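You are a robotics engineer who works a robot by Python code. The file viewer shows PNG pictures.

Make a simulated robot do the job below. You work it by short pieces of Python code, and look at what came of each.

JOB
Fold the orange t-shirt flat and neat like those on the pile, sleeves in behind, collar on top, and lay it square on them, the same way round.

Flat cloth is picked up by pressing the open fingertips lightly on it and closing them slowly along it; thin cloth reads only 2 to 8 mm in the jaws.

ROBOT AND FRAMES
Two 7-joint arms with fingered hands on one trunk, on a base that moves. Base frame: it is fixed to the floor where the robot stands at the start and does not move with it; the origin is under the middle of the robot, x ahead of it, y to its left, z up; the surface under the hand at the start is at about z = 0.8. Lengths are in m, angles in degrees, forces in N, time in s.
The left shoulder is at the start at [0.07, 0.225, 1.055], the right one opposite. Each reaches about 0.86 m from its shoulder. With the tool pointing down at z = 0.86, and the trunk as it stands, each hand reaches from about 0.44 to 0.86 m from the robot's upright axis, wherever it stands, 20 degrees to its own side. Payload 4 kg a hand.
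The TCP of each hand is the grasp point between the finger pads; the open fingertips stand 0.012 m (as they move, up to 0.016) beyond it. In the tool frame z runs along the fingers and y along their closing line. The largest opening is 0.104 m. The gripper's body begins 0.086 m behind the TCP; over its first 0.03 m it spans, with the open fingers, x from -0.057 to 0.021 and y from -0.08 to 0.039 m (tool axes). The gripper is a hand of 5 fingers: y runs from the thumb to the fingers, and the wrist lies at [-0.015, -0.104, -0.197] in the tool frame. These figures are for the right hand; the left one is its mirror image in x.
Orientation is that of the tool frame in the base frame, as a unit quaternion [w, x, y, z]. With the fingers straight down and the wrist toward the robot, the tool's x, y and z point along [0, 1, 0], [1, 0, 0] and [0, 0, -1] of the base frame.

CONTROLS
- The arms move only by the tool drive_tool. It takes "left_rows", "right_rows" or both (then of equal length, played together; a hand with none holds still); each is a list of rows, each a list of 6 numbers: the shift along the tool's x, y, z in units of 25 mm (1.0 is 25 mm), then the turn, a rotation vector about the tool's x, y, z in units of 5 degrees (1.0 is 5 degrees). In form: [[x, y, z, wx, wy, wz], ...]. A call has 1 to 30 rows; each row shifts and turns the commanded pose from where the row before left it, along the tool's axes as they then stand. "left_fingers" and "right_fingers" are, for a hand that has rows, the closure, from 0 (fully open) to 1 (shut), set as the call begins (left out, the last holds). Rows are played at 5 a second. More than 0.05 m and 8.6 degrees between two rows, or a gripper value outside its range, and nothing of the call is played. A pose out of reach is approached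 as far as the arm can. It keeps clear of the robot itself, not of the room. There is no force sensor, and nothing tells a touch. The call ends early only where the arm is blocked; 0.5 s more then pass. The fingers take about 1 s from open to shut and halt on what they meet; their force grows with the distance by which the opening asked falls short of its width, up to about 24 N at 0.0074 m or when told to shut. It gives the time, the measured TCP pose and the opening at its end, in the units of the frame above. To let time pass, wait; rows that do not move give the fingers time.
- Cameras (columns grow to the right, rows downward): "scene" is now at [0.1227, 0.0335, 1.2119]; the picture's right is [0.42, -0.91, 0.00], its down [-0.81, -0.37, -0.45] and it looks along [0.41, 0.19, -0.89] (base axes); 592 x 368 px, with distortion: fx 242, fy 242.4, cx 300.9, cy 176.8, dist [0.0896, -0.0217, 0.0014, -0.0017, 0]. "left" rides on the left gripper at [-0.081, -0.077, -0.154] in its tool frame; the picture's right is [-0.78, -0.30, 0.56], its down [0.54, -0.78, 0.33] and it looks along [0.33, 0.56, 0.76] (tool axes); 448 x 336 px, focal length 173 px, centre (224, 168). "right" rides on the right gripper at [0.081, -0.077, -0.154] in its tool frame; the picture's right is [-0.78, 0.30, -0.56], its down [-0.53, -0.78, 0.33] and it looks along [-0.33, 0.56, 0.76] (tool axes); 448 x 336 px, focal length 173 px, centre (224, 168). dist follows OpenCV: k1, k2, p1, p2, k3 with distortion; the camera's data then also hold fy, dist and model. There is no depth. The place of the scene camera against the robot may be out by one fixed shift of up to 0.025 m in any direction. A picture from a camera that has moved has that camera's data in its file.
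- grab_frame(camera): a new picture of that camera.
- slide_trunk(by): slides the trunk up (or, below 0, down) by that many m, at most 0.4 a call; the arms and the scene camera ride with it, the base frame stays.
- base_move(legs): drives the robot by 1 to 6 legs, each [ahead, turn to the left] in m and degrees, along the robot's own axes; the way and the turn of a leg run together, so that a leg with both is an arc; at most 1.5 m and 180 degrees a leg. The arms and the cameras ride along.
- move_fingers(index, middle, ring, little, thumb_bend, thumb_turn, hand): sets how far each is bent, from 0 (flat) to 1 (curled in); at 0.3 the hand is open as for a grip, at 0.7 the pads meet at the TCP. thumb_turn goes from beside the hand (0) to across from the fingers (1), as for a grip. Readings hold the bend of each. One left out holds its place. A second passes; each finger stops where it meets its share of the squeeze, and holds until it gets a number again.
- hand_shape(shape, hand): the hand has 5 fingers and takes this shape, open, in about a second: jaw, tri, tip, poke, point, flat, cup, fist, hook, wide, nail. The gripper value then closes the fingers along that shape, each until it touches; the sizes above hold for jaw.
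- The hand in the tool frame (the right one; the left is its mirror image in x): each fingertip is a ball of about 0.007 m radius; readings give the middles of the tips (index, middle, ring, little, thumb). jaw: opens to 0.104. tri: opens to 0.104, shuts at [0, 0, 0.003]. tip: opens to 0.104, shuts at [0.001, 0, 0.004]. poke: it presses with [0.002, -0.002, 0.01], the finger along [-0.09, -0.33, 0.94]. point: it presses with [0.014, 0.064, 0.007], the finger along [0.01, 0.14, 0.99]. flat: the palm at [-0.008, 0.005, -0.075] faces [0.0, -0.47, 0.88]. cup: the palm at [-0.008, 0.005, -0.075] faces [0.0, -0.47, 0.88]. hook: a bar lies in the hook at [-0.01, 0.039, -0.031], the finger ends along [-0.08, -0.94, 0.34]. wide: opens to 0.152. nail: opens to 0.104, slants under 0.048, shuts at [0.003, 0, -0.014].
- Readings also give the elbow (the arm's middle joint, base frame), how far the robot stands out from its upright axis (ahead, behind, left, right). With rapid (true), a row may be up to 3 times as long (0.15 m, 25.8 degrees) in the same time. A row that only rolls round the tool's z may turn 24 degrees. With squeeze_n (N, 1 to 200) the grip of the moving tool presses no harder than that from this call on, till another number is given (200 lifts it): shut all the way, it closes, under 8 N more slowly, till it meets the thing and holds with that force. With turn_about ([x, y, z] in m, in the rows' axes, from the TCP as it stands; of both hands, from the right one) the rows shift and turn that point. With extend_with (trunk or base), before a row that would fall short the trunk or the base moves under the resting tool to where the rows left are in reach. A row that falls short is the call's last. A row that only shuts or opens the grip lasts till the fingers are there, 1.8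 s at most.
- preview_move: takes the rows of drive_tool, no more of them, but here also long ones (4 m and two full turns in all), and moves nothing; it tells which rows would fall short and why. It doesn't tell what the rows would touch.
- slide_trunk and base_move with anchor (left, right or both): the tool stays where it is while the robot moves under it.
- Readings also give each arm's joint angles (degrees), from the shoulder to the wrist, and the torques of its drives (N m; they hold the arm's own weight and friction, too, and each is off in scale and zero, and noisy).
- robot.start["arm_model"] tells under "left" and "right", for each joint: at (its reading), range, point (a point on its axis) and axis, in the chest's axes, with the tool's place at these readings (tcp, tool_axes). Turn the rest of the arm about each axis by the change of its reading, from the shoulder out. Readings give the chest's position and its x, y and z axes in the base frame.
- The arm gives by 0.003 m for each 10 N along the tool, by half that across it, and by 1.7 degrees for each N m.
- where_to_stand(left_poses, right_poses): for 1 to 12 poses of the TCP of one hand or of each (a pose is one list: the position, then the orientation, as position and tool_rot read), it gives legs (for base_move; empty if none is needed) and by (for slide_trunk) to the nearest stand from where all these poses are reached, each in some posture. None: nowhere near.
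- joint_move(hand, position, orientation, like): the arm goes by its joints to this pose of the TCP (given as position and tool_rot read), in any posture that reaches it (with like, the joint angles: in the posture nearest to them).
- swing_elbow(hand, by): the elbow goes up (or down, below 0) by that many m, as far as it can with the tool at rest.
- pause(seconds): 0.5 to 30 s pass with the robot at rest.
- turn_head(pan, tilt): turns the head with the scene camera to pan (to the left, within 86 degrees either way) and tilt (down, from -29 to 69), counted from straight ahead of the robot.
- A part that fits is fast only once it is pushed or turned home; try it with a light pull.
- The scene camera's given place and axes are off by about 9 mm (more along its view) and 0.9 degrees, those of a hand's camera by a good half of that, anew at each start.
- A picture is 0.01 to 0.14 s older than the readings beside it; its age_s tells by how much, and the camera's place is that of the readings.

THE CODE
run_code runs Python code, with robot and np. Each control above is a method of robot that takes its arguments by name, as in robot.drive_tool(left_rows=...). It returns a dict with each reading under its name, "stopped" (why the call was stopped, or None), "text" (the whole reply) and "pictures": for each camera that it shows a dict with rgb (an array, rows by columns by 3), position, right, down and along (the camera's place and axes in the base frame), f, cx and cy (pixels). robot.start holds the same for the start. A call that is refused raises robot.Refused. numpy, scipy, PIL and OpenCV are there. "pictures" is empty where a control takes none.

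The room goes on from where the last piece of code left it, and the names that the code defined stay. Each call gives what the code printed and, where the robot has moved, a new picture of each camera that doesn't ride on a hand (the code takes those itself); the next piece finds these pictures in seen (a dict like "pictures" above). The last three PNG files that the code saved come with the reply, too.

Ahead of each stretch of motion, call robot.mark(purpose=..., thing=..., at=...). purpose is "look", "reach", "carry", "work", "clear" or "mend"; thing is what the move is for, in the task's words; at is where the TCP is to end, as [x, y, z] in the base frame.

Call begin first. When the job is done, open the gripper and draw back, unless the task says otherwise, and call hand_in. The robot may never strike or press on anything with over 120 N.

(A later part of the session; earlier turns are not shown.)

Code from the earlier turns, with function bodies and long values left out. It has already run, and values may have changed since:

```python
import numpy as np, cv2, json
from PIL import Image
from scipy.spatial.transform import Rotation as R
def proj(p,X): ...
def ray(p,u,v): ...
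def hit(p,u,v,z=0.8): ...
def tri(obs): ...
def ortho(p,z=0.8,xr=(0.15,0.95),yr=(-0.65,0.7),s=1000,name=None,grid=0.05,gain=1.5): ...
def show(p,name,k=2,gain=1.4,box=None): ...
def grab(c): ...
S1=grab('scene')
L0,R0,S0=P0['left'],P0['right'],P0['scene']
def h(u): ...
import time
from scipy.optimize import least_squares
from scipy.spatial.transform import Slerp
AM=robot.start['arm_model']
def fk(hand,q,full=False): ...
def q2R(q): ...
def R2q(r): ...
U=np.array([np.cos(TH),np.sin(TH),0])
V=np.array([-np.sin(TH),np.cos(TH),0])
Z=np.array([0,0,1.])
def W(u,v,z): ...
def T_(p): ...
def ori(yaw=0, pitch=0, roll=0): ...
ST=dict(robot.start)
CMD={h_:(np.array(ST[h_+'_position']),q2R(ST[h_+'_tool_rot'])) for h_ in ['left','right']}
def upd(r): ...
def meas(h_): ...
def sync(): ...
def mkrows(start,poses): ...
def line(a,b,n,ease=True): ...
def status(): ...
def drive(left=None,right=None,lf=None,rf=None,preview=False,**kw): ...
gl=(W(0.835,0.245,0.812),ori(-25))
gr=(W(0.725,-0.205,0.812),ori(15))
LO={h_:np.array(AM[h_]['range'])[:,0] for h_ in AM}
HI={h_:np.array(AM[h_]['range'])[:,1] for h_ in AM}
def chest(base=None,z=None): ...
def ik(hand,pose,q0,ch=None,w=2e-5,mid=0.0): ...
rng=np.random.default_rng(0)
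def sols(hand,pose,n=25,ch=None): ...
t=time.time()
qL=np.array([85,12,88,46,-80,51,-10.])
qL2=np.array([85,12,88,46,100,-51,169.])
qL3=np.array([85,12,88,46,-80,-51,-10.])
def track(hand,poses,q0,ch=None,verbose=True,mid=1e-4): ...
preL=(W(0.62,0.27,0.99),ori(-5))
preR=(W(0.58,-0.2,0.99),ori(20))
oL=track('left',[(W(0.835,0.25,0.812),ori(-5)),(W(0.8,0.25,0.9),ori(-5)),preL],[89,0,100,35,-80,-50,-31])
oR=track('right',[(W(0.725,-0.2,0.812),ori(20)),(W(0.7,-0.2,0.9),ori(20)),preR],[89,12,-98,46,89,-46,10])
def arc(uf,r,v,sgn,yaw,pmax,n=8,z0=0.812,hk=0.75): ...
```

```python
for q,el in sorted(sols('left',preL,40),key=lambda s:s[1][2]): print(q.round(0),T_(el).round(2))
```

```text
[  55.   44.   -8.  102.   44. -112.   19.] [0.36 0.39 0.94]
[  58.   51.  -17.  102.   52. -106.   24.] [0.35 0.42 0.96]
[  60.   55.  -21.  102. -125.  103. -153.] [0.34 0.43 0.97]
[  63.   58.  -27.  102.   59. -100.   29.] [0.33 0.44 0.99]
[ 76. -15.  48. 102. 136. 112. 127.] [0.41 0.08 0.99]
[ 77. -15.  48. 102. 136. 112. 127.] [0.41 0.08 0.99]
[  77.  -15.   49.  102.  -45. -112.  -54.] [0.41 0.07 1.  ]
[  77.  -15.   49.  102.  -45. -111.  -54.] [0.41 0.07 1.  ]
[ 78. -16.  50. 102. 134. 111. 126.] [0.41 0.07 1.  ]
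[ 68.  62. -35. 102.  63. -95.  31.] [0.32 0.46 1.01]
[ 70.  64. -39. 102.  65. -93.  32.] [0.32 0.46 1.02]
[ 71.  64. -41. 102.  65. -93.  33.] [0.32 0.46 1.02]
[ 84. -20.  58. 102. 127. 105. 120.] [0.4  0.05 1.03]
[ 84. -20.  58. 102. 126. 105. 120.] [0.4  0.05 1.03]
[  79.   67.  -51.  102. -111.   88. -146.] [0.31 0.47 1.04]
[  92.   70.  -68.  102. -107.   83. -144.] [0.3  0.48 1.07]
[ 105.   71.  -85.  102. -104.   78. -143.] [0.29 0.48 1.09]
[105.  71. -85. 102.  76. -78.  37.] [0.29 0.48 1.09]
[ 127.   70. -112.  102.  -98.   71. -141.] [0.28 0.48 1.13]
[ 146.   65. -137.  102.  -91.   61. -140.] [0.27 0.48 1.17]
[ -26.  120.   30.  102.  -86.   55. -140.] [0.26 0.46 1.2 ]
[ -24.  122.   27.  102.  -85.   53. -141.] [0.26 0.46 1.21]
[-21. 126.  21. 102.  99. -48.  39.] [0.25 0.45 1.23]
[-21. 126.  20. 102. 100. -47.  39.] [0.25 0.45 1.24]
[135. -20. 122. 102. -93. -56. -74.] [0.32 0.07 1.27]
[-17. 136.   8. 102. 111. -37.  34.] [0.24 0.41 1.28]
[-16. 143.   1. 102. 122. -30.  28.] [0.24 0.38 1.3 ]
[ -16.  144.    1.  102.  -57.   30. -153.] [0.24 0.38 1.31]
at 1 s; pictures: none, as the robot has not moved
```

```python
preL=(W(0.66,0.26,0.97),ori(-5)); preR=(W(0.62,-0.2,0.96),ori(20))
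oL=track('left',[(W(0.835,0.25,0.812),ori(-5)),(W(0.8,0.25,0.9),ori(-5)),preL],[89,20,-85,35,85,-50,20])
oR=track('right',[(W(0.725,-0.2,0.812),ori(20)),(W(0.7,-0.2,0.9),ori(20)),preR],[89,12,-85,46,89,-46,10])
track('left',arc(0.64,0.195,0.25,1,-5,20),oL[0][0])
for h_,o in [('left',oL),('right',oR)]:
    q0=np.array(ST[h_+'_joint angles']); 
    print([T_(fk(h_,q0+(o[-1][0]-q0)*t)[0]+chest()[0]).round(2).tolist() for t in np.linspace(0,1,7)])
```

```text
left [0.835 0.25  0.812] [ 85.  33. -87.  33.  82. -50.   8.] 0.0 elbow [0.42 0.31 1.03]
left [0.8  0.25 0.9 ] [ 93.  44. -86.  53.  77. -60.  18.] 0.0 elbow [0.4  0.37 1.07]
left [0.66 0.26 0.97] [100.  66. -83.  94.  74. -75.  36.] 0.0 elbow [0.32 0.46 1.08]
right [ 0.725 -0.2    0.812] [ 85.  11. -89.  44.  86. -50.   1.] 0.0 elbow [ 0.34 -0.34  1.03]
right [ 0.7 -0.2  0.9] [ 93.  17. -87.  56.  85. -58.   9.] 0.0 elbow [ 0.32 -0.37  1.07]
right [ 0.62 -0.2   0.96] [ 99.  30. -86.  81.  83. -65.  23.] 0.0 elbow [ 0.28 -0.43  1.1 ]
left [0.835 0.25  0.812] [ 84.  33. -85.  33.  82. -50.   8.] 0.0 elbow [0.42 0.31 1.03]
left [0.816 0.25  0.878] [ 90.  43. -86.  51.  76. -55.  18.] 0.0 elbow [0.41 0.36 1.05]
left [0.762 0.25  0.931] [ 93.  54. -84.  74.  70. -61.  30.] 0.0 elbow [0.37 0.42 1.07]
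left [0.683 0.25  0.961] [ 96.  67. -83.  97.  66. -66.  41.] 0.0 elbow [0.32 0.47 1.07]
left [0.597 0.25  0.963] [ 96.  79. -81. 119.  62. -69.  50.] 0.0 elbow [0.26 0.5  1.07]
left [0.518 0.25  0.937] [ 93.  91. -82. 137.  56. -68.  59.] 0.0 elbow [0.19 0.53 1.06]
left [0.464 0.25  0.888] [ 153.  108. -144.  141.   53.  -70.   47.] 0.032 elbow [0.15 0.52 0.97]
left [0.445 0.25  0.827] [ 134.  117. -144.  141.   37.  -51.   46.] 0.0424 elbow [0.09 0.52 0.95]
[[0.52, 0.32, 1.06], [0.54, 0.36, 1.04], [0.55, 0.37, 1.0], [0.58, 0.36, 0.97], [0.61, 0.32, 0.95], [0.63, 0.29, 0.95], [0.66, 0.26, 0.97]]
[[0.54, -0.07, 1.03], [0.49, 0.04, 1.04], [0.49, 0.09, 1.15], [0.58, 0.05, 1.25], [0.7, -0.07, 1.22], [0.72, -0.17, 1.08], [0.62, -0.2, 0.96]]
at 1 s; pictures: none, as the robot has not moved
```

```python
PICS=[('scene',S0,dict(robot.start)),('left',L0,dict(robot.start)),('right',R0,dict(robot.start)),('scene',S1,dict(ST))]
def snap(cs=('scene','left','right')):
    o={}
    for c in cs:
        o[c]=grab(c); PICS.append((c,o[c],{k:v for k,v in ST.items() if k not in('pictures','arm_model')})); o[c]['id']=len(PICS)-1
    print({c:o[c]['id'] for c in o})
    return o
robot.mark(purpose='reach',thing='far sleeve of the orange t-shirt',at=preL[0].tolist())
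upd(robot.joint_move(hand='left',position=preL[0].tolist(),orientation=R2q(preL[1]),like=[100,66,-83,94,74,-75,36]))
robot.mark(purpose='reach',thing='far hem corner of the orange t-shirt',at=preR[0].tolist())
upd(robot.joint_move(hand='right',position=preR[0].tolist(),orientation=R2q(preR[1]),like=[99,30,-86,81,83,-65,23]))
upd(robot.turn_head(pan=14,tilt=55))
CMD['left']=preL; CMD['right']=preR
status()
A1=snap()
for c in A1: show(A1[c],c+'.png')
```

```text
left uvz [0.6602 0.2602 0.9696] err mm [ 0.2  0.2 -0.4] rot err 0.18 gap 0.1037 bend [0.3, 0.3, 0.3, 0.3, 0.3, 0.97]
    q [96.2, 65.5, -78.5, 94.2, 72.9, -76.4, 35.1] tq [10.27, -1.44, 7.1, -2.19, -0.15, 0.71, -0.02]
right uvz [ 0.6203 -0.2     0.9601] err mm [ 0.3 -0.   0.1] rot err 0.29 gap 0.1037 bend [0.3, 0.3, 0.3, 0.3, 0.3, 0.97]
    q [97.3, 29.6, -83.3, 81.2, 81.1, -66.4, 22.6] tq [19.26, 0.18, 6.27, -0.97, -0.2, 0.68, 0.07]
clock 11.2 stopped None base [0.0016, -0.0025, 0.1] chest z 1.055
{'scene': 4, 'left': 5, 'right': 6}
at 11 s; pictures: scene, scene.png, left.png, right.png
```

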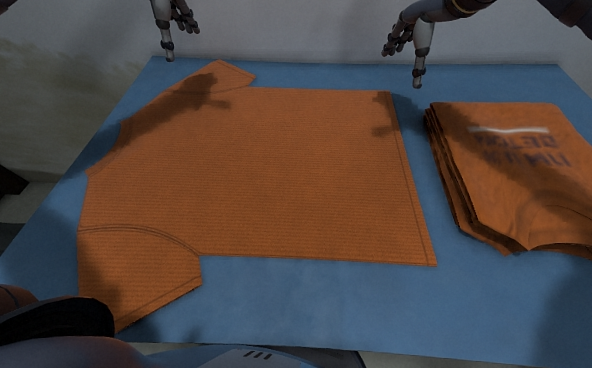

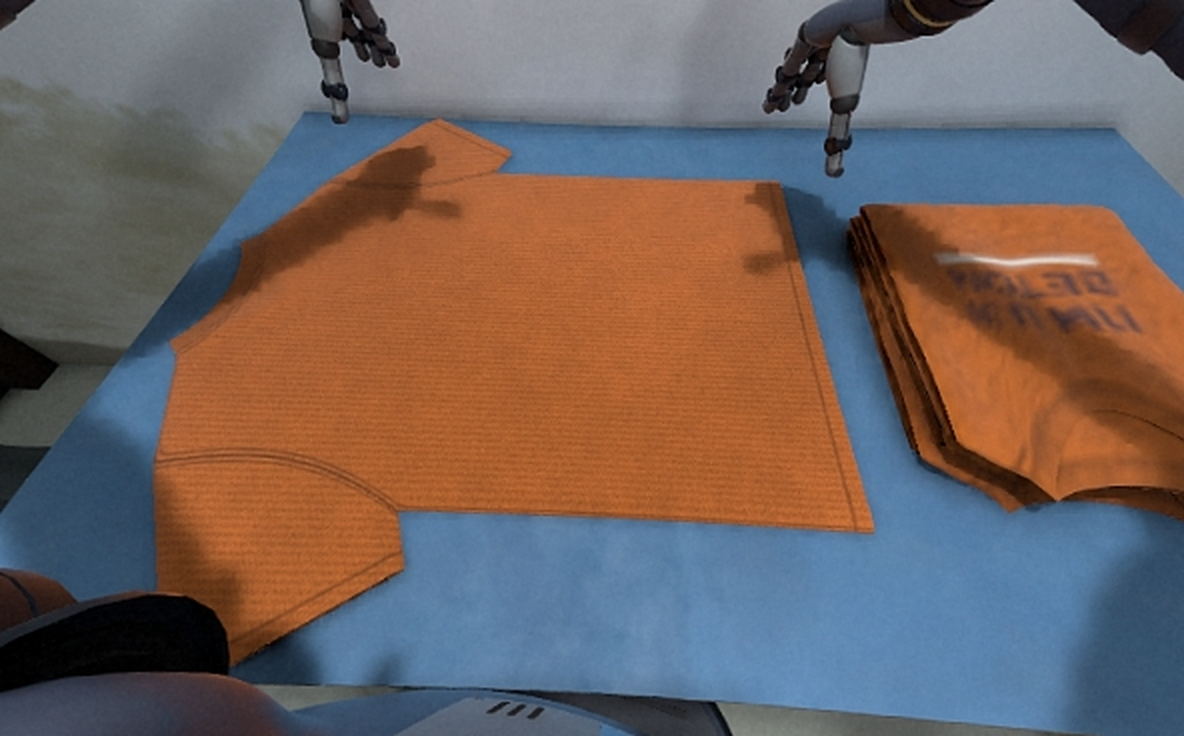

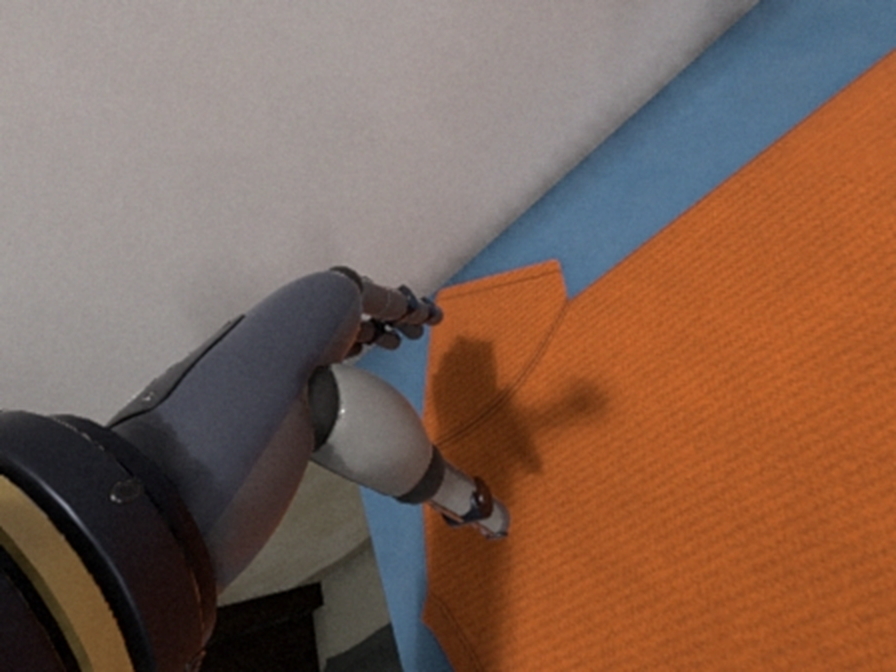

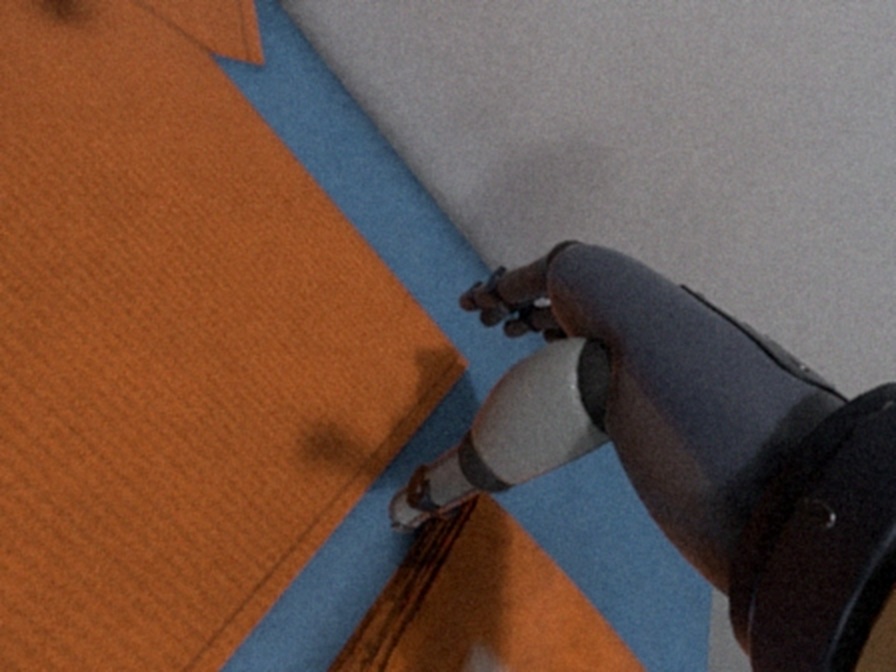

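```python
from scipy.ndimage import map_coordinates, gaussian_filter
CAL={c:np.zeros(6) for c in ['scene','left','right']}; CAL['shift']=np.zeros(3)
def corr(i,cal=None):
    cal=cal or CAL
    c,p,st=PICS[i]; e=cal[c]; M=np.array([p['right'],p['down'],p['along']]).T
    u_,s_,vt=np.linalg.svd(M); M=u_@vt
    q=dict(p); M2=M@R.from_rotvec(e[3:]).as_matrix()
    q['position']=p['position']+M@e[:3]
    if c=='scene': q['position']=q['position']+np.array(st['chest axes']).T@cal['shift']
    q['right'],q['down'],q['along']=M2.T
    return q
obs={'Pf':[(1,551,240),(2,163,158),(0,592,63),(3,203,209),(4,498,173),(5,569,299),(6,215,55)],
'Bf':[(1,542,216),(2,203,141),(0,608,43),(3,214,181),(4,512,153),(5,557,260),(6,263,65)],
'Hf':[(2,480,316),(0,908,107),(3,524,129),(4,780,183),(6,467,364)],
'Af':[(1,453,254),(2,93,14),(3,86,169),(4,440,119),(5,437,291)],
'Sf':[(1,455,368),(0,424,52)],
'Cf':[(0,336,109),(4,243,243),(5,423,618)],
'Cn':[(1,545,600),(0,272,200),(4,170,344)],
'Hn':[(0,927,493),(3,704,401),(4,874,533)],
'Pn':[(0,462,389),(3,246,625),(4,398,511)],
'Bn':[(0,463,440),(3,279,678),(4,404,570)],
'Sn':[(0,256,305),(4,155,463)]}
names=list(obs)
def tipw(i,h_,k):
    st=PICS[i][2]; return np.array(st[h_+'_position'])+q2R(st[h_+'_tool_rot']).apply(st[h_+'_fingertips'][k])
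tipobs=[(0,'right',4,811,38),(3,'right',4,375,116),(4,'right',4,835,167),(4,'left',4,340,114),(1,'left',4,494,522),(2,'right',4,406,514),(1,'left',0,434,315),(2,'right',0,470,301)]
EDG=[('Pf','Hf'),('Hf','Hn'),('Hn','Pn'),('Af','Bf'),('Bf','Pf'),('Sf','Af'),('Pn','Bn')]
x0=np.r_[np.zeros(21),0.8,np.concatenate([hit(PICS[obs[n][0][0]][1],h(obs[n][0][1]),h(obs[n][0][2]))[:2] for n in names])]
def unpack(x):
    cal={'scene':x[0:6],'left':x[6:12],'right':x[12:18],'shift':x[18:21]}
    return cal,{n:np.r_[x[22+2*k:24+2*k],x[21]] for k,n in enumerate(names)}
sig=np.r_[[.005,.005,.008],[np.radians(.6)]*3,([.003,.003,.005]+[np.radians(.4)]*3)*2,[.008]*3]
def und(p,uv):
    K=np.array([[p['f'],0,p['cx']],[0,p.get('fy',p['f']),p['cy']],[0,0,1]])
    return cv2.undistortPoints(np.array(uv,float).reshape(-1,1,2),K,np.array(p.get('dist',np.zeros(5)),float)).reshape(-1,2)
def findedges(x,ids):
    cal,pts=unpack(x); out=[]
    for i in ids:
        p=corr(i,cal); im=gaussian_filter(p['rgb'].astype(float),(0.6,0.6,0))
        ch=(im[...,0]-im[...,2]); nm=ch/(im.sum(-1)+10)
        for a,b in EDG:
            L=np.linalg.norm(pts[a]-pts[b]); ts=np.linspace(0.15,0.85,max(3,int(L/0.025)))
            got=[]
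            for t in ts:
                X=pts[a]+(pts[b]-pts[a])*t; u0=proj(p,X); u1=proj(p,X+(pts[b]-pts[a])*1e-3)
                if not(6<u0[0]<im.shape[1]-7 and 6<u0[1]<im.shape[0]-7): continue
                d=u1-u0; d/=np.linalg.norm(d); n=np.array([-d[1],d[0]]); s=np.arange(-4,4.01,0.25)
                pp=u0+s[:,None]*n; f=map_coordinates(ch,[pp[:,1],pp[:,0]],order=1); g=map_coordinates(nm,[pp[:,1],pp[:,0]],order=1)
                if max(g[0],g[-1])<0.3 or min(g[0],g[-1])>-0.13: continue
                m=(f[:3].mean()+f[-3:].mean())/2; k=np.where(np.diff(np.sign(f-m)))[0]
                if len(k)!=1: continue
                k=k[0]; got.append(u0+n*(s[k]+0.25*(m-f[k])/(f[k+1]-f[k])))
            if got: out.append((i,a,b,und(p,got)))
    return out
def res(x,E):
    cal,pts=unpack(x); cs={i:corr(i,cal) for i in range(len(PICS))}; r_=[x[:21]/sig]
    for n in names:
        for i,u,v in obs[n]: r_.append((proj(cs[i],pts[n])-[h(u),h(v)])/1.0)
    for i,h_,k,u,v in tipobs: r_.append((proj(cs[i],tipw(i,h_,k))-[h(u),h(v)])/1.5)
    for i,a,b,ab in E:
        p=cs[i]; M=np.array([p['right'],p['down'],p['along']]); n=np.cross(M@(pts[a]-p['position']),M@(pts[b]-p['position'])); n/=np.linalg.norm(n[:2])
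        r_.append((ab@n[:2]+n[2])*p['f']/(0.3*np.sqrt(max(1,len(ab)/3))))
    return np.concatenate(r_)
s=least_squares(res,x0,args=([],),loss='soft_l1'); print('z',s.x[21],s.cost)
for it in range(2):
    E=findedges(s.x,range(len(PICS))); s=least_squares(res,s.x,args=(E,),loss='soft_l1')
    print('z',s.x[21],'+-',np.sqrt(np.linalg.inv(s.jac.T@s.jac)[21,21]),s.cost,len(s.fun))
XB=s.x; cal,PT=unpack(XB); CAL.update(cal)
for c in CAL: print(c,(CAL[c][:3]*1000).round(1),np.degrees(CAL[c][3:]).round(2))
for n in names: print(n,T_(PT[n]).round(4))
print(s.fun[21:21+2*sum(len(o) for o in obs.values())+16].round(1))
```

```text
z 0.8002492168498531 18.62178002935228
z 0.8035575235583231 +- 0.0015811916154498343 51.16451284643065 431
z 0.8038282541700771 +- 0.001591840069163185 51.568227296591864 431
scene [  7.2  -5.1 -18.7] [ 0.2  -0.5  -1.07]
left [0.2 1.1 1.3] [ 0.2  -0.01  0.07]
right [2.2 7.8 7.8] [-0.27 -0.93 -0.03]
shift [  1.6 -13.1  -2.2] []
Pf [0.7605 0.1706 0.8038]
Bf [0.8105 0.1531 0.8038]
Hf [ 0.7662 -0.243   0.8038]
Af [0.8958 0.2911 0.8038]
Sf [0.7178 0.3994 0.8038]
Cf [0.5827 0.4513 0.8038]
Cn [0.4276 0.4496 0.8038]
Hn [ 0.2736 -0.2533  0.8038]
Pn [0.2635 0.1615 0.8038]
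Bn [0.2172 0.1405 0.8038]
Sn [0.2975 0.3879 0.8038]
[ 0.8 -0.2 -1.3  0.7 -1.2 -0.6 -0.8  0.2 -1.  -0.6  0.3  0.3 -3.7 -1.  -0.6 -0.5  0.3 -0.3  1.5 -0.8  0.4 -0.2  0.7 -0.3 -0.1 -0.8  0.6  0.2  0.8 -0.1  0.1 -0.  -0.4
 -0.4 -0.  -0.9  1.   0.1 -0.9 -0.4  0.5 -1.6 -0.6 -0.9 -1.6 -1.4 -1.2 -0.7 -0.9 -0.9 -2.4 -0.5  0.2 -0.3 -0.2 -0.1  0.1  0.1  0.8  0.3 -0.9 -0.7  0.4 -0.7  0.4  1.3
  1.1 -0.3  0.8  0.  -0.6 -0.2 -1.8 -0.  -0.3 -0.2 -0.2  0.4  0.  -0.1  0.1 -0.2 -0.   0.6 -0.  -0.5  0.8  0.1  0.9  0.4  0.1  0.8  0.2  0.2 -1.9 -2.1  0.2 -2.1 -1.6
  0.8 -0.1  0.7]
at 11 s; pictures: none, as the robot has not moved
```

```python
def tr(o):
    X,e=tri([(corr(i),h(u),h(v)) for i,u,v in o]); return T_(X).round(4),np.round(e,4)
print('far-left top',tr([(4,862,206),(3,598,130),(0,1003,146),(6,482,494)]))
print('bar left',tr([(2,565,473),(3,668,157),(4,938,259),(0,1080,218)]))
print('bar right',tr([(2,636,492),(3,777,121),(4,1096,261)]))
print('shoulder-left',tr([(4,958,447),(3,731,300),(0,1047,415)]))
def orthoT(p,z=0.803,ur=(0.1,0.95),vr=(-0.65,0.6),s=1000,name=None,grid=0.05,gain=1.6,marks=()):
    q=dict(p); M=np.array([U,V,Z])
    for k in ['position','right','down','along']: q[k]=M@p[k]
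    im=ortho(q,z,ur,vr,s,None,grid,gain)
    for m in marks:
        m=np.array(m); px=np.c_[(vr[1]-m[:,1])*s,(ur[1]-m[:,0])*s].round().astype(np.int32)
        if len(px)==1: cv2.circle(im,tuple(int(a) for a in px[0]),4,(0,255,0),1)
        else: cv2.polylines(im,[px],True,(0,255,0),1)
    if name: Image.fromarray(im).save(name)
    return im
orthoT(corr(4),name='a.png')
a=orthoT(corr(3),z=0.85,ur=(0.22,0.72),vr=(-0.62,-0.2),s=1500); b=orthoT(corr(4),z=0.85,ur=(0.22,0.72),vr=(-0.62,-0.2),s=1500)
Image.fromarray(np.hstack([a,b])).save('b.png')
a=orthoT(corr(2),z=0.85,ur=(0.22,0.72),vr=(-0.62,-0.2),s=1500); b=orthoT(corr(3),z=0.803,ur=(0.22,0.72),vr=(-0.62,-0.2),s=1500)
Image.fromarray(np.hstack([a,b])).save('c.png')
```

```text
far-left top (array([ 0.6466, -0.3079,  0.8556]), array([0.0006, 0.0003, 0.0013, 0.002 ]))
bar left (array([ 0.5603, -0.3647,  0.8558]), array([0.0003, 0.002 , 0.0019, 0.0002]))
bar right (array([ 0.5644, -0.5239,  0.8542]), array([0.0014, 0.0009, 0.0011]))
shoulder-left (array([ 0.3266, -0.2953,  0.8779]), array([0.0037, 0.0017, 0.0038]))
at 11 s; pictures: a.png, b.png, c.png
```

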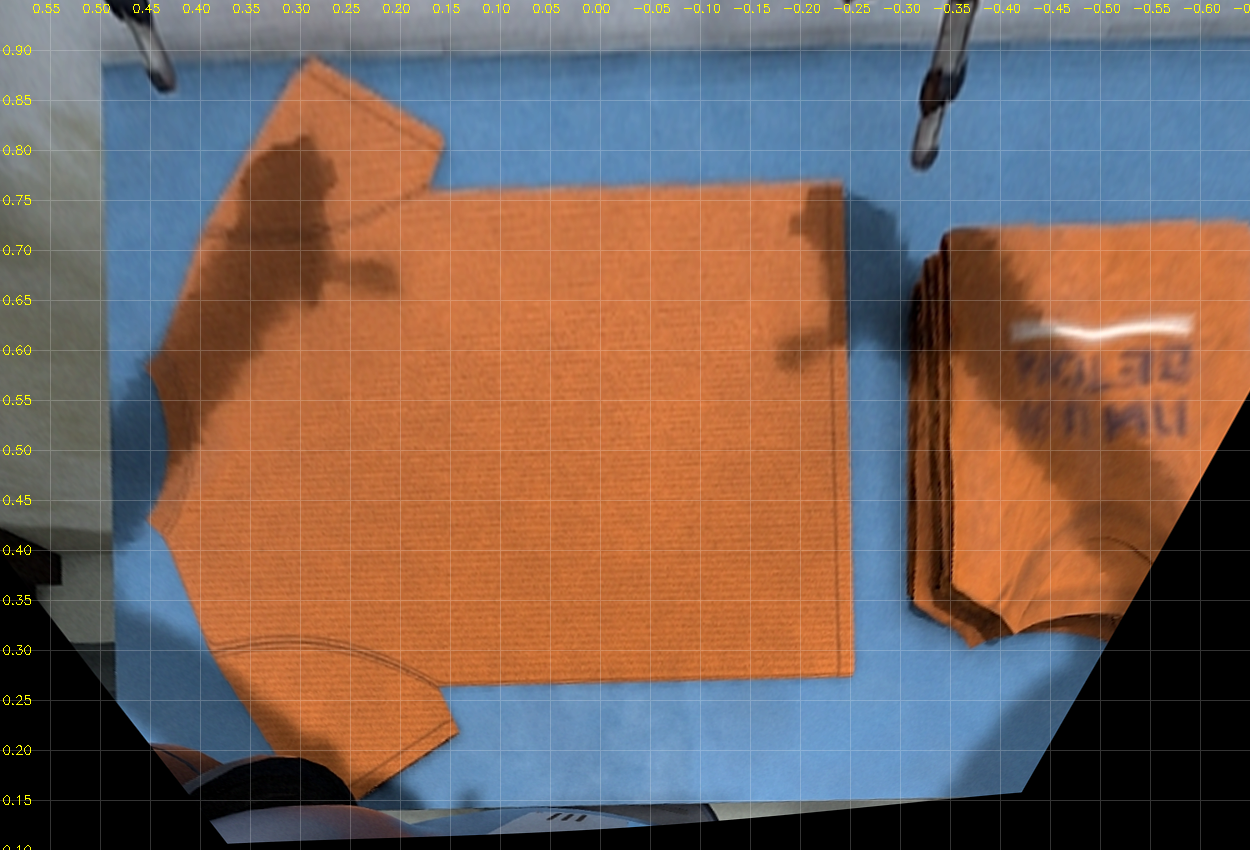

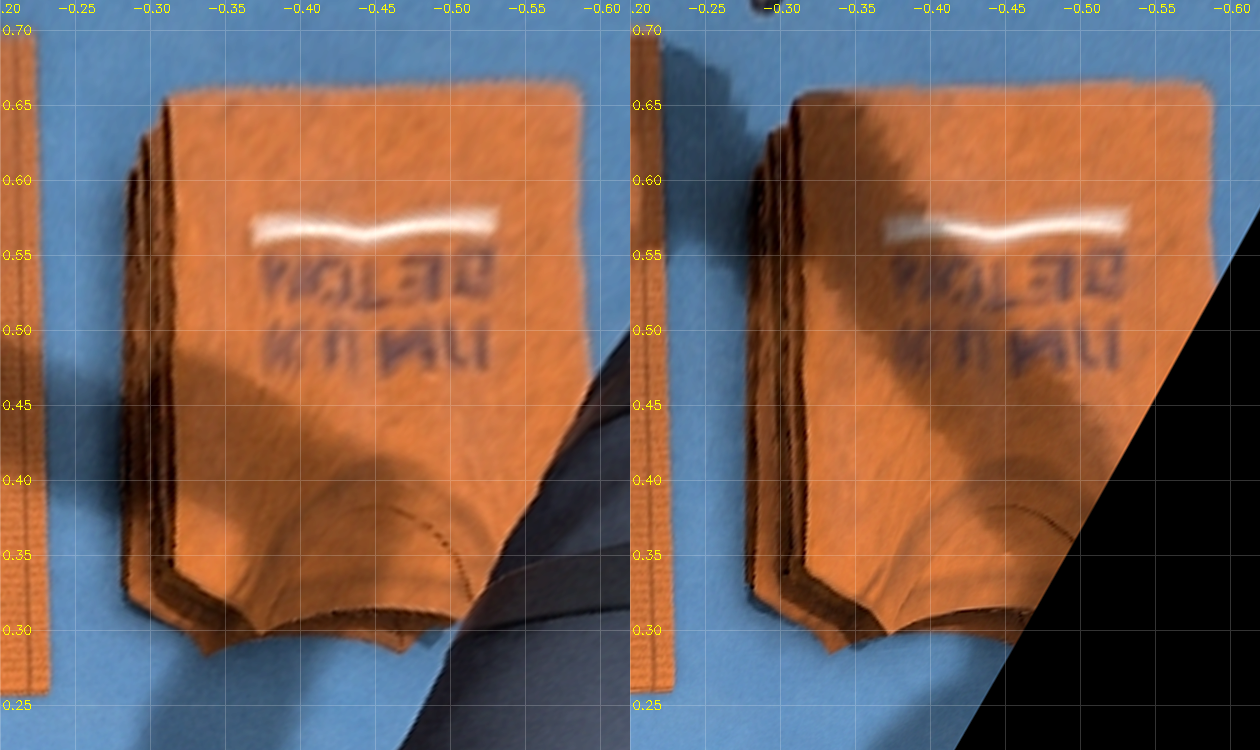

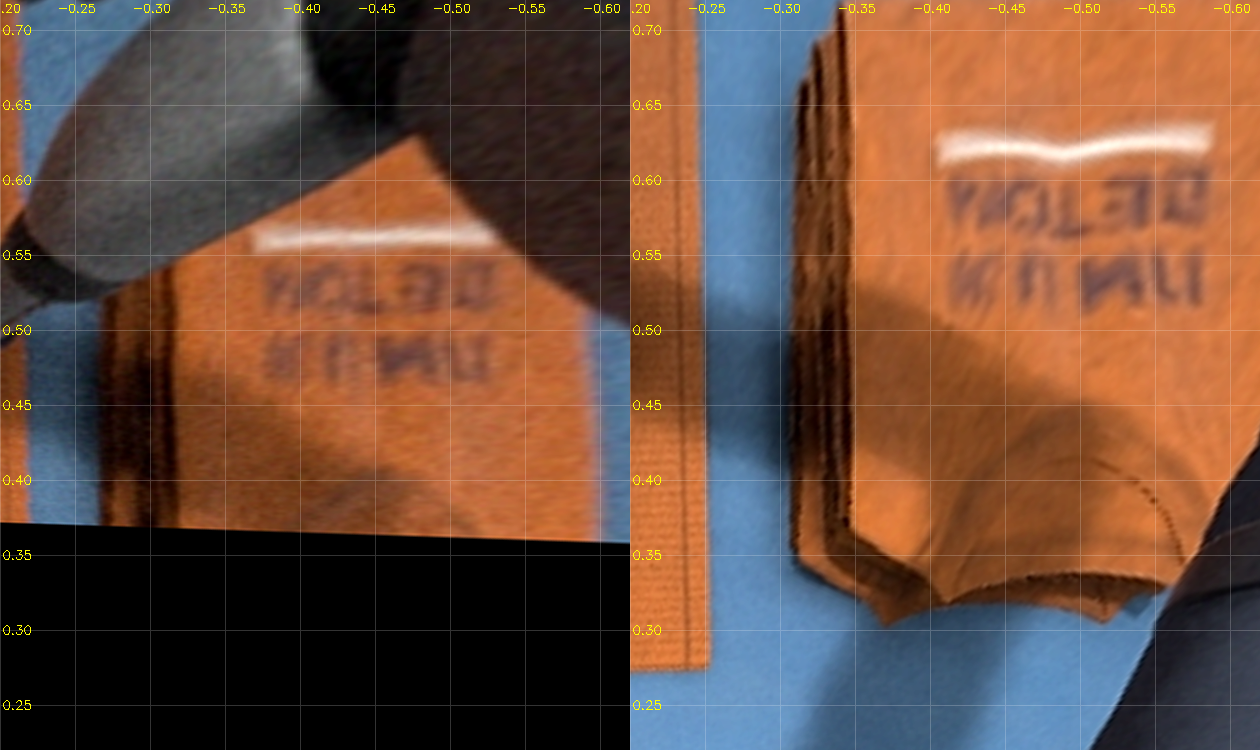

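```python
gL=(W(0.833,0.260,0.840),ori(-8)); gR=(W(0.732,-0.218,0.840),ori(-15))
def path(a,wps,ns):
    out=[]
    for w_,n in zip(wps,ns): out+=line(a,w_,n,ease=False); a=w_
    return out
def smooth(a,wps,n):
    # flowing path through way points, eased at both ends
    from scipy.interpolate import PchipInterpolator
    P_=np.array([a[0]]+[w_[0] for w_ in wps]); Rs=R.concatenate([a[1]]+[w_[1] for w_ in wps])
    d=np.linalg.norm(np.diff(P_,axis=0),axis=1)+0.15*(Rs[:-1].inv()*Rs[1:]).magnitude()+1e-6
    s=np.r_[0,np.cumsum(d)]/d.sum(); s[-1]=1; f=PchipInterpolator(s,P_); sl=Slerp(s,Rs)
    ts=np.arange(1,n+1)/n; ts=np.clip(0.5*ts+0.5*(0.5-0.5*np.cos(np.pi*ts)),0,1)
    return [(f(t),sl(t)) for t in ts]
pl=smooth(CMD['left'],[(W(0.79,0.26,0.89),ori(-8)),gL],10); pr=smooth(CMD['right'],[(W(0.70,-0.213,0.89),ori(-5)),gR],10)
r=drive(left=pl,right=pr,preview=True)
if 'short' not in r['text']:
    robot.mark(purpose='reach',thing='far sleeve and far hem corner of the orange t-shirt',at=gL[0].tolist())
    drive(left=pl,right=pr,lf=0.6,rf=0.6); status()
    print(ST['left_fingertips'],ST['right_fingertips'])
    A2=snap()
    for c in A2: show(A2[c],c+'.png')
```

```text
every row is in reach
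left fingertips at the last pose, as now bent (base frame): [[0.824, 0.416, 0.837], [0.824, 0.433, 0.836], [0.824, 0.45, 0.84], [0.82, 0.464, 0.859], [0.707, 0.415, 0.838]]
right fingertips at the last pose, as now bent (base frame): [[0.819, -0.068, 0.837], [0.819, -0.085, 0.836], [0.818, -0.102, 0.84], [0.815, -0.117, 0.859], [0.702, -0.066, 0.838]]
left uvz [0.833  0.2603 0.839 ] err mm [-0.   0.3 -1. ] rot err 0.28 gap 0.0425 bend [0.54, 0.54, 0.54, 0.54, 0.53, 1.0]
    q [84.1, 35.0, -76.8, 33.8, 78.1, -54.2, 1.9] tq [16.48, 1.15, 3.52, -0.52, 0.1, 0.92, 0.06]
right uvz [ 0.7319 -0.218   0.8402] err mm [-0.1 -0.   0.2] rot err 0.16 gap 0.041 bend [0.54, 0.54, 0.54, 0.54, 0.54, 1.0]
    q [88.8, 8.7, -91.8, 47.0, 63.1, -61.4, 49.7] tq [21.84, -0.09, 4.02, -0.77, -0.51, 0.54, 0.03]
clock 13.9 stopped None base [0.0016, -0.0025, 0.1] chest z 1.0569
[[-0.0059, 0.0279, 0.0042], [0.011, 0.0279, 0.003], [0.0273, 0.0291, 0.0005], [0.0428, 0.031, -0.0128], [0.0001, -0.029, 0.0029]] [[0.0051, 0.0281, 0.0044], [-0.0116, 0.0274, 0.0038], [-0.0261, 0.0286, 0.0002], [-0.0438, 0.0305, -0.0122], [-0.0001, -0.0281, 0.0025]]
{'scene': 7, 'left': 8, 'right': 9}
at 14 s; pictures: scene, scene.png, left.png, right.png
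```

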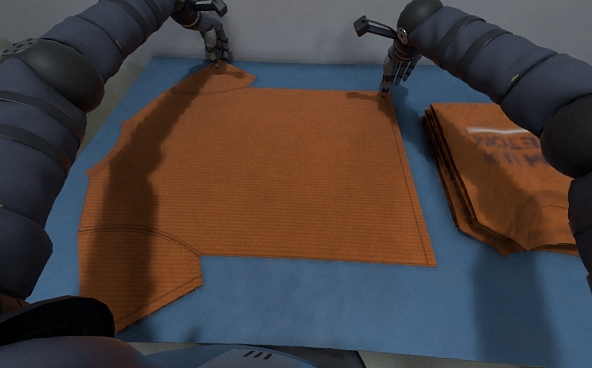

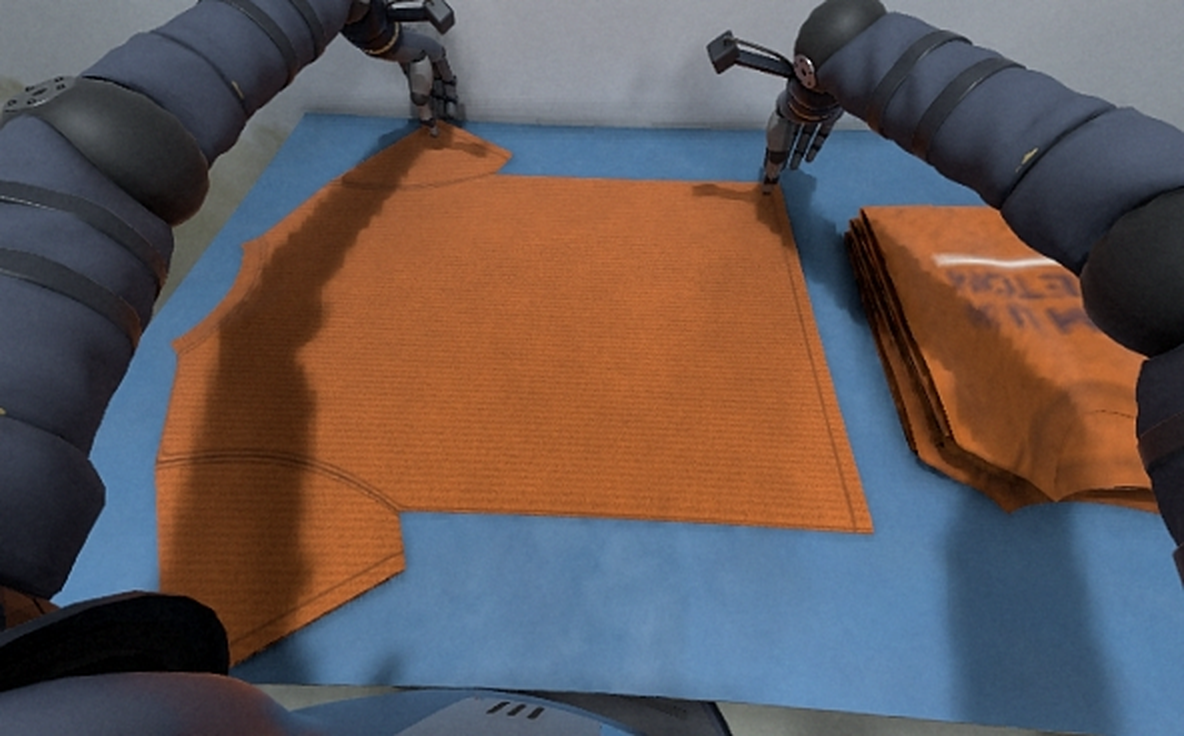

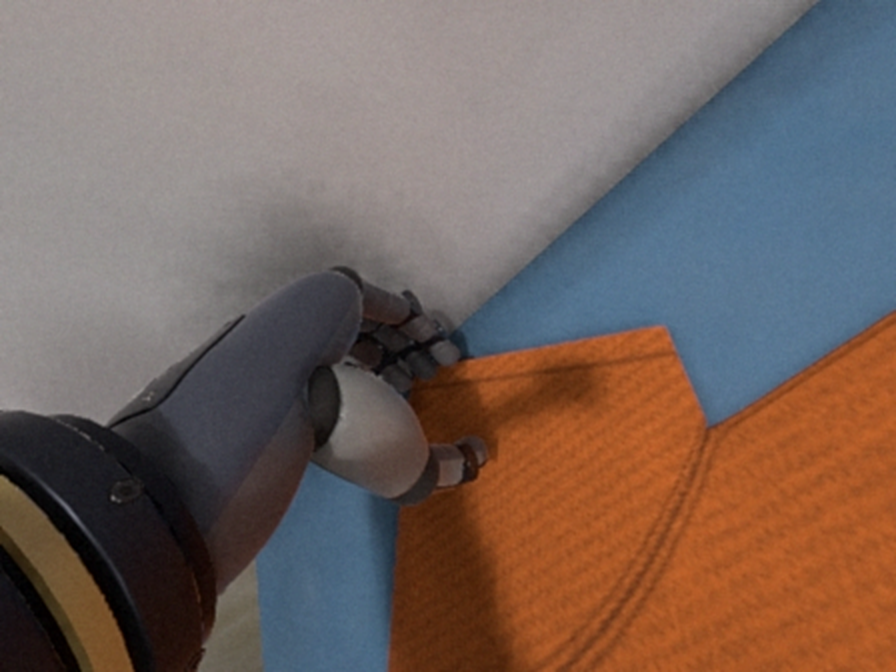

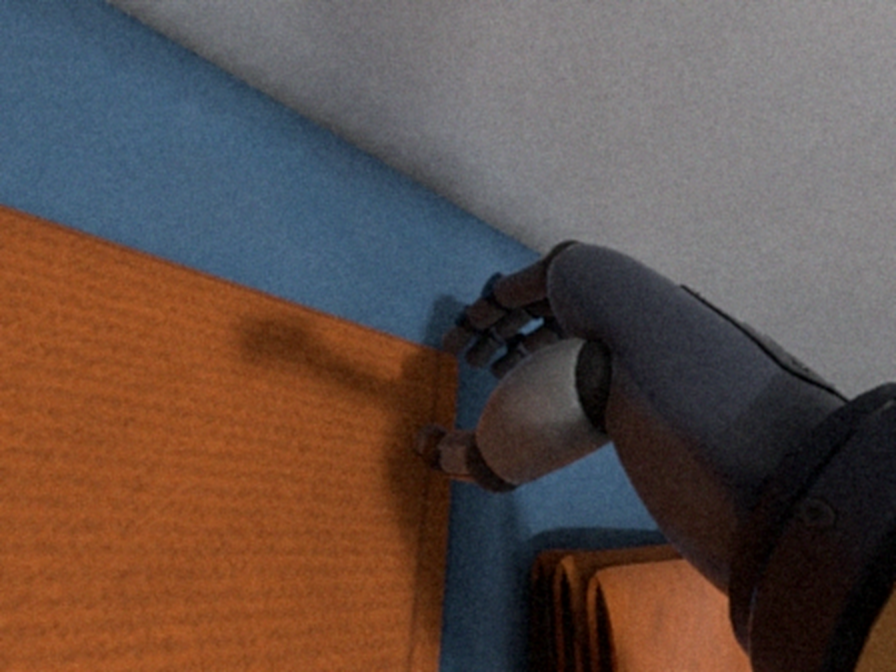

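```python
obs['Bf'].append((8,666,326)); obs['Pf'].append((8,707,428)); obs['Hf'].append((9,458,356))
tipobs+=[(8,'left',4,473,451),(8,'left',0,447,353),(9,'right',4,428,440),(9,'right',0,455,341)]
s=least_squares(res,XB,args=([],),loss='soft_l1')
for it in range(2):
    E=findedges(s.x,range(len(PICS))); s=least_squares(res,s.x,args=(E,),loss='soft_l1')
    print('z',s.x[21],'+-',np.sqrt(np.linalg.inv(s.jac.T@s.jac)[21,21]),s.cost,len(s.fun))
XB=s.x; cal,PT=unpack(XB); CAL.update(cal)
for c in CAL: print(c,(CAL[c][:3]*1000).round(1),np.degrees(CAL[c][3:]).round(2))
for n in names: print(n,T_(PT[n]).round(4))
def tips(h_):
    p,Rr=meas(h_); return np.array([T_(p+Rr.apply(t)) for t in ST[h_+'_fingertips']])
print(tips('left').round(4),tips('right').round(4))
a=orthoT(corr(8),z=XB[21],ur=(0.72,0.94),vr=(0.13,0.35),s=3000,grid=0.02,marks=[[t] for t in tips('left')],gain=2)
b=orthoT(corr(9),z=XB[21],ur=(0.62,0.84),vr=(-0.32,-0.10),s=3000,grid=0.02,marks=[[t] for t in tips('right')],gain=2)
Image.fromarray(np.hstack([a[:655],b[:655]])).save('a.png')
```

```text
z 0.804008467584009 +- 0.0012714201239387676 71.95119098254624 533
z 0.8045597656586688 +- 0.0012546397857835171 73.35216318939572 535
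scene [  6.5  -6.4 -19.4] [ 0.14 -0.49 -1.15]
left [-1.8  0.6 -1.8] [0.02 0.21 0.  ]
right [ 0.6 10.2  5.5] [-0.01 -0.55 -0.14]
shift [ -0.9 -14.8  -0.8] []
Pf [0.76   0.1716 0.8046]
Bf [0.8086 0.1521 0.8046]
Hf [ 0.7661 -0.2442  0.8046]
Af [0.894  0.2918 0.8046]
Sf [0.7162 0.4003 0.8046]
Cf [0.5804 0.4523 0.8046]
Cn [0.425  0.4503 0.8046]
Hn [ 0.2719 -0.2548  0.8046]
Pn [0.2614 0.1615 0.8046]
Bn [0.2149 0.1404 0.8046]
Sn [0.2951 0.3886 0.8046]
[[0.8598 0.2506 0.8349]
 [0.8621 0.2674 0.8361]
 [0.8655 0.2834 0.8386]
 [0.8695 0.2985 0.8519]
 [0.8043 0.2644 0.836 ]] [[ 0.7603 -0.2204  0.8359]
 [ 0.7553 -0.2363  0.8365]
 [ 0.7527 -0.2507  0.8401]
 [ 0.7499 -0.2682  0.8525]
 [ 0.7047 -0.2108  0.8376]]
at 14 s; pictures: a.png
```

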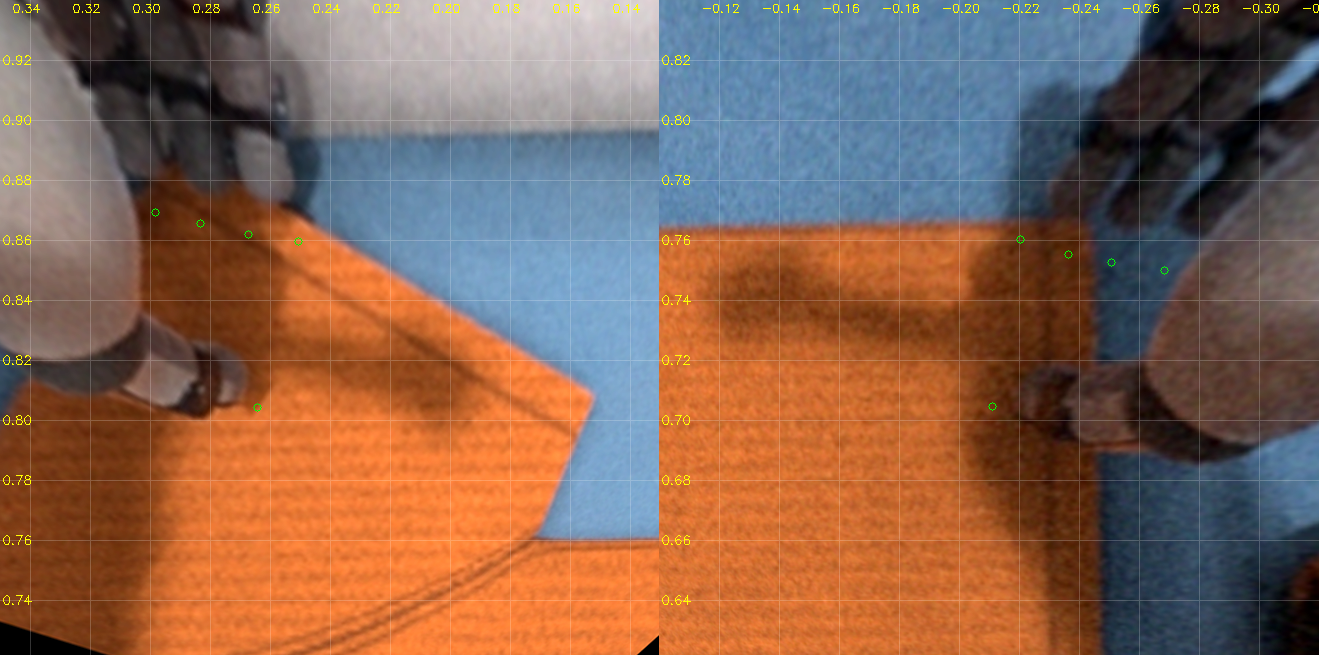

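```python
gL=(W(0.833,0.260,0.8155),ori(-8,1.2)); gR=(W(0.730,-0.217,0.8145),ori(-15,1.5))
robot.mark(purpose='reach',thing='far sleeve and far hem corner of the orange t-shirt',at=gL[0].tolist())
drive(left=line(CMD['left'],gL,4),right=line(CMD['right'],gR,4)); status()
print(ST['left_fingertips'],ST['right_fingertips']); print(tips('left')[:,2].round(4),tips('right')[:,2].round(4))
def sh(h_,du=0,dv=0,dz=0): return (CMD[h_][0]+W(du,dv,dz),CMD[h_][1])
drive(left=[sh('left',dz=-0.002)],right=[sh('right',dz=-0.002)]); status()
print(ST['left_fingertips'],ST['right_fingertips']); print(tips('left')[:,2].round(4),tips('right')[:,2].round(4))
A3=snap(('left','right'))
for c in A3: show(A3[c],c+'.png',k=4,box=(130,100,330,260),gain=2)
```

```text
left uvz [0.8329 0.2597 0.8157] err mm [-0.1 -0.3  0.2] rot err 0.11 gap 0.0425 bend [0.54, 0.54, 0.54, 0.54, 0.53, 1.0]
    q [81.4, 35.6, -76.5, 35.5, 77.0, -51.0, 3.2] tq [15.7, 1.67, 3.61, -0.93, 0.12, 0.89, 0.0]
right uvz [ 0.7302 -0.217   0.8146] err mm [0.2 0.  0.1] rot err 0.21 gap 0.0412 bend [0.54, 0.54, 0.54, 0.54, 0.54, 1.0]
    q [86.5, 9.4, -92.8, 49.0, 59.8, -59.0, 53.0] tq [21.88, -0.07, 4.3, -0.79, -0.37, 0.49, 0.0]
clock 15.2 stopped None base [0.0016, -0.0025, 0.1] chest z 1.0569
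[[-0.0059, 0.0279, 0.0042], [0.011, 0.0279, 0.003], [0.0273, 0.0291, 0.0005], [0.0428, 0.031, -0.0128], [0.0001, -0.029, 0.0029]] [[0.0051, 0.0281, 0.0044], [-0.0116, 0.0274, 0.0038], [-0.0261, 0.0286, 0.0002], [-0.0438, 0.0305, -0.0122], [0.0004, -0.0284, 0.0036]]
[0.8121 0.8133 0.8158 0.8292 0.8122] [0.8108 0.8114 0.815  0.8275 0.8104]
left uvz [0.8329 0.2599 0.8139] err mm [-0.1 -0.1  0.4] rot err 0.11 gap 0.0425 bend [0.54, 0.54, 0.54, 0.54, 0.53, 1.0]
    q [81.2, 35.5, -76.4, 35.1, 77.0, -50.8, 3.0] tq [15.02, 0.83, 3.62, -1.25, 0.21, 0.76, -0.12]
right uvz [ 0.7304 -0.2169  0.8133] err mm [0.4 0.1 0.8] rot err 0.21 gap 0.0414 bend [0.54, 0.54, 0.54, 0.54, 0.54, 1.0]
    q [86.3, 9.3, -92.7, 48.7, 59.7, -58.8, 52.9] tq [20.47, -0.36, 3.93, -1.03, -0.38, 0.36, -0.01]
clock 15.6 stopped None base [0.0016, -0.0025, 0.1] chest z 1.057
[[-0.0059, 0.0279, 0.0042], [0.011, 0.0279, 0.003], [0.0273, 0.0291, 0.0005], [0.0428, 0.031, -0.0128], [0.0001, -0.029, 0.0029]] [[0.0051, 0.0281, 0.0044], [-0.0116, 0.0274, 0.0038], [-0.0261, 0.0286, 0.0002], [-0.0438, 0.0305, -0.0122], [0.0004, -0.0284, 0.0036]]
[0.8103 0.8115 0.814  0.8274 0.8104] [0.8095 0.8101 0.8137 0.8262 0.8091]
{'left': 10, 'right': 11}
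at 16 s; pictures: scene, left.png, right.png
```

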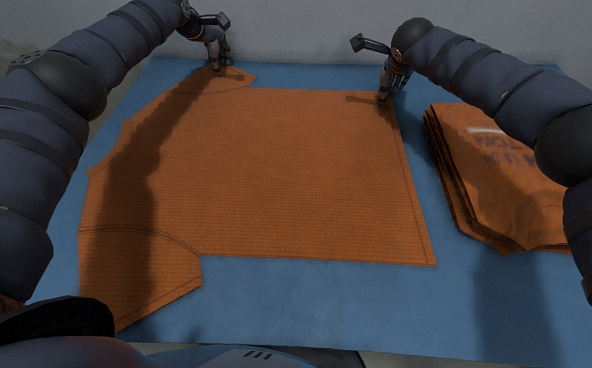

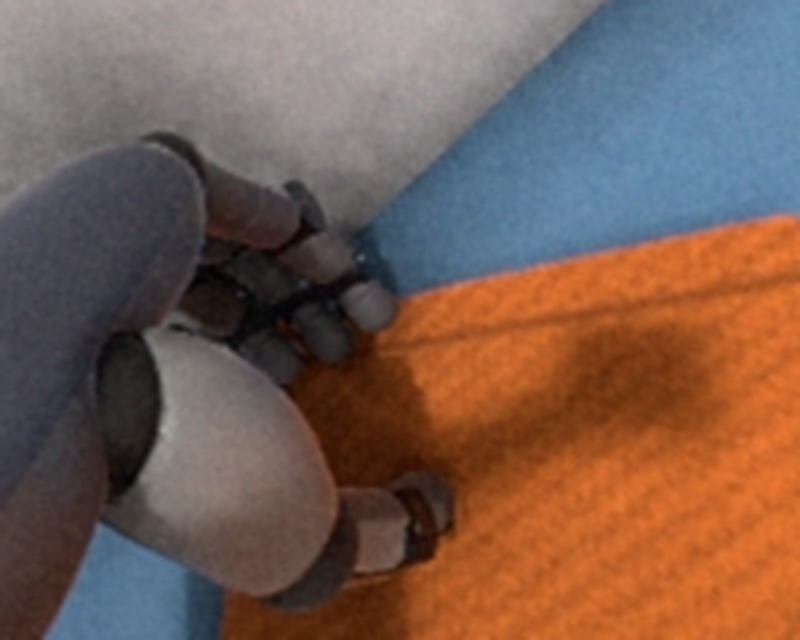

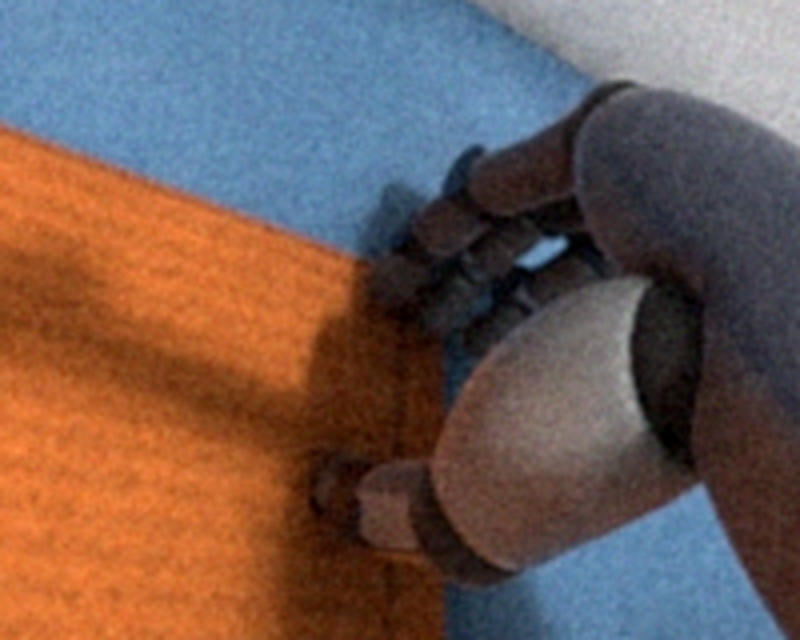

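```python
robot.mark(purpose='work',thing='pinch the far sleeve and far hem corner',at=sh('left',du=-0.018)[0].tolist())
drive(left=[sh('left',dz=-0.0022)],right=[sh('right',dz=-0.001)]); status()
def ydir(h_):
    y=CMD[h_][1].apply([0,1,0]); y[2]=0; return y/np.linalg.norm(y)
def brief():
    for h_ in ['left','right']:
        p,Rr=meas(h_); print(h_,'err',((T_(p)-T_(CMD[h_][0]))*1000).round(1),'gap',ST[h_+'_finger_gap'],'tips z',tips(h_)[:,2].round(4),'y',np.array(ST[h_+'_fingertips'])[:,1],'tq',ST[h_+'_joint torques'][:4])
for c in [0.7,0.8]:
    drive(left=[(CMD['left'][0]-0.0052*ydir('left'),CMD['left'][1])],right=[(CMD['right'][0]-0.0052*ydir('right'),CMD['right'][1])],lf=c,rf=c); print(c,ST['clock']); brief()
A3=snap(('left','right'))
for c in A3: show(A3[c],c+'.png',k=4,box=(130,100,330,260),gain=2)
```

```text
left uvz [0.8327 0.2599 0.8135] err mm [-0.3 -0.1  2.2] rot err 0.11 gap 0.0425 bend [0.54, 0.54, 0.54, 0.54, 0.53, 1.0]
    q [81.1, 35.4, -76.4, 34.9, 77.1, -50.7, 2.8] tq [14.24, 0.66, 2.94, -1.25, 0.15, 0.33, -0.12]
right uvz [ 0.7299 -0.2169  0.8131] err mm [-0.1  0.1  1.6] rot err 0.21 gap 0.0418 bend [0.54, 0.54, 0.54, 0.54, 0.53, 1.0]
    q [86.2, 9.3, -92.7, 48.6, 59.8, -58.8, 52.8] tq [19.88, -0.36, 3.42, -0.58, -0.24, 0.22, 0.0]
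clock 16.2 stopped None base [0.0016, -0.0025, 0.1] chest z 1.057
0.7 17.0
left err [-0.  -0.5  0.6] gap 0.0292 tips z [0.8107 0.8099 0.8119 0.8243 0.8124] y [ 0.0155  0.0216  0.0196  0.0224 -0.0081] tq [14.29, 1.67, 3.33, -0.71]
right err [-0.5  0.7  0.3] gap 0.0304 tips z [0.8088 0.8101 0.8124 0.8245 0.8115] y [ 0.0156  0.0223  0.0191  0.0224 -0.0145] tq [20.62, 0.59, 3.59, -0.23]
0.8 17.8
left err [-0.1 -0.2  1.1] gap 0.0182 tips z [0.8094 0.8099 0.8123 0.8248 0.811 ] y [ 0.0122  0.016   0.0121  0.0156 -0.0077] tq [13.86, 1.22, 3.39, -1.51]
right err [-0.2  0.5  0.6] gap 0.0151 tips z [0.8098 0.8097 0.8127 0.825  0.8115] y [ 0.0107  0.015   0.0098  0.0117 -0.01  ] tq [20.61, 0.07, 4.3, -1.25]
{'left': 12, 'right': 13}
at 18 s; pictures: scene, left.png, right.png
```

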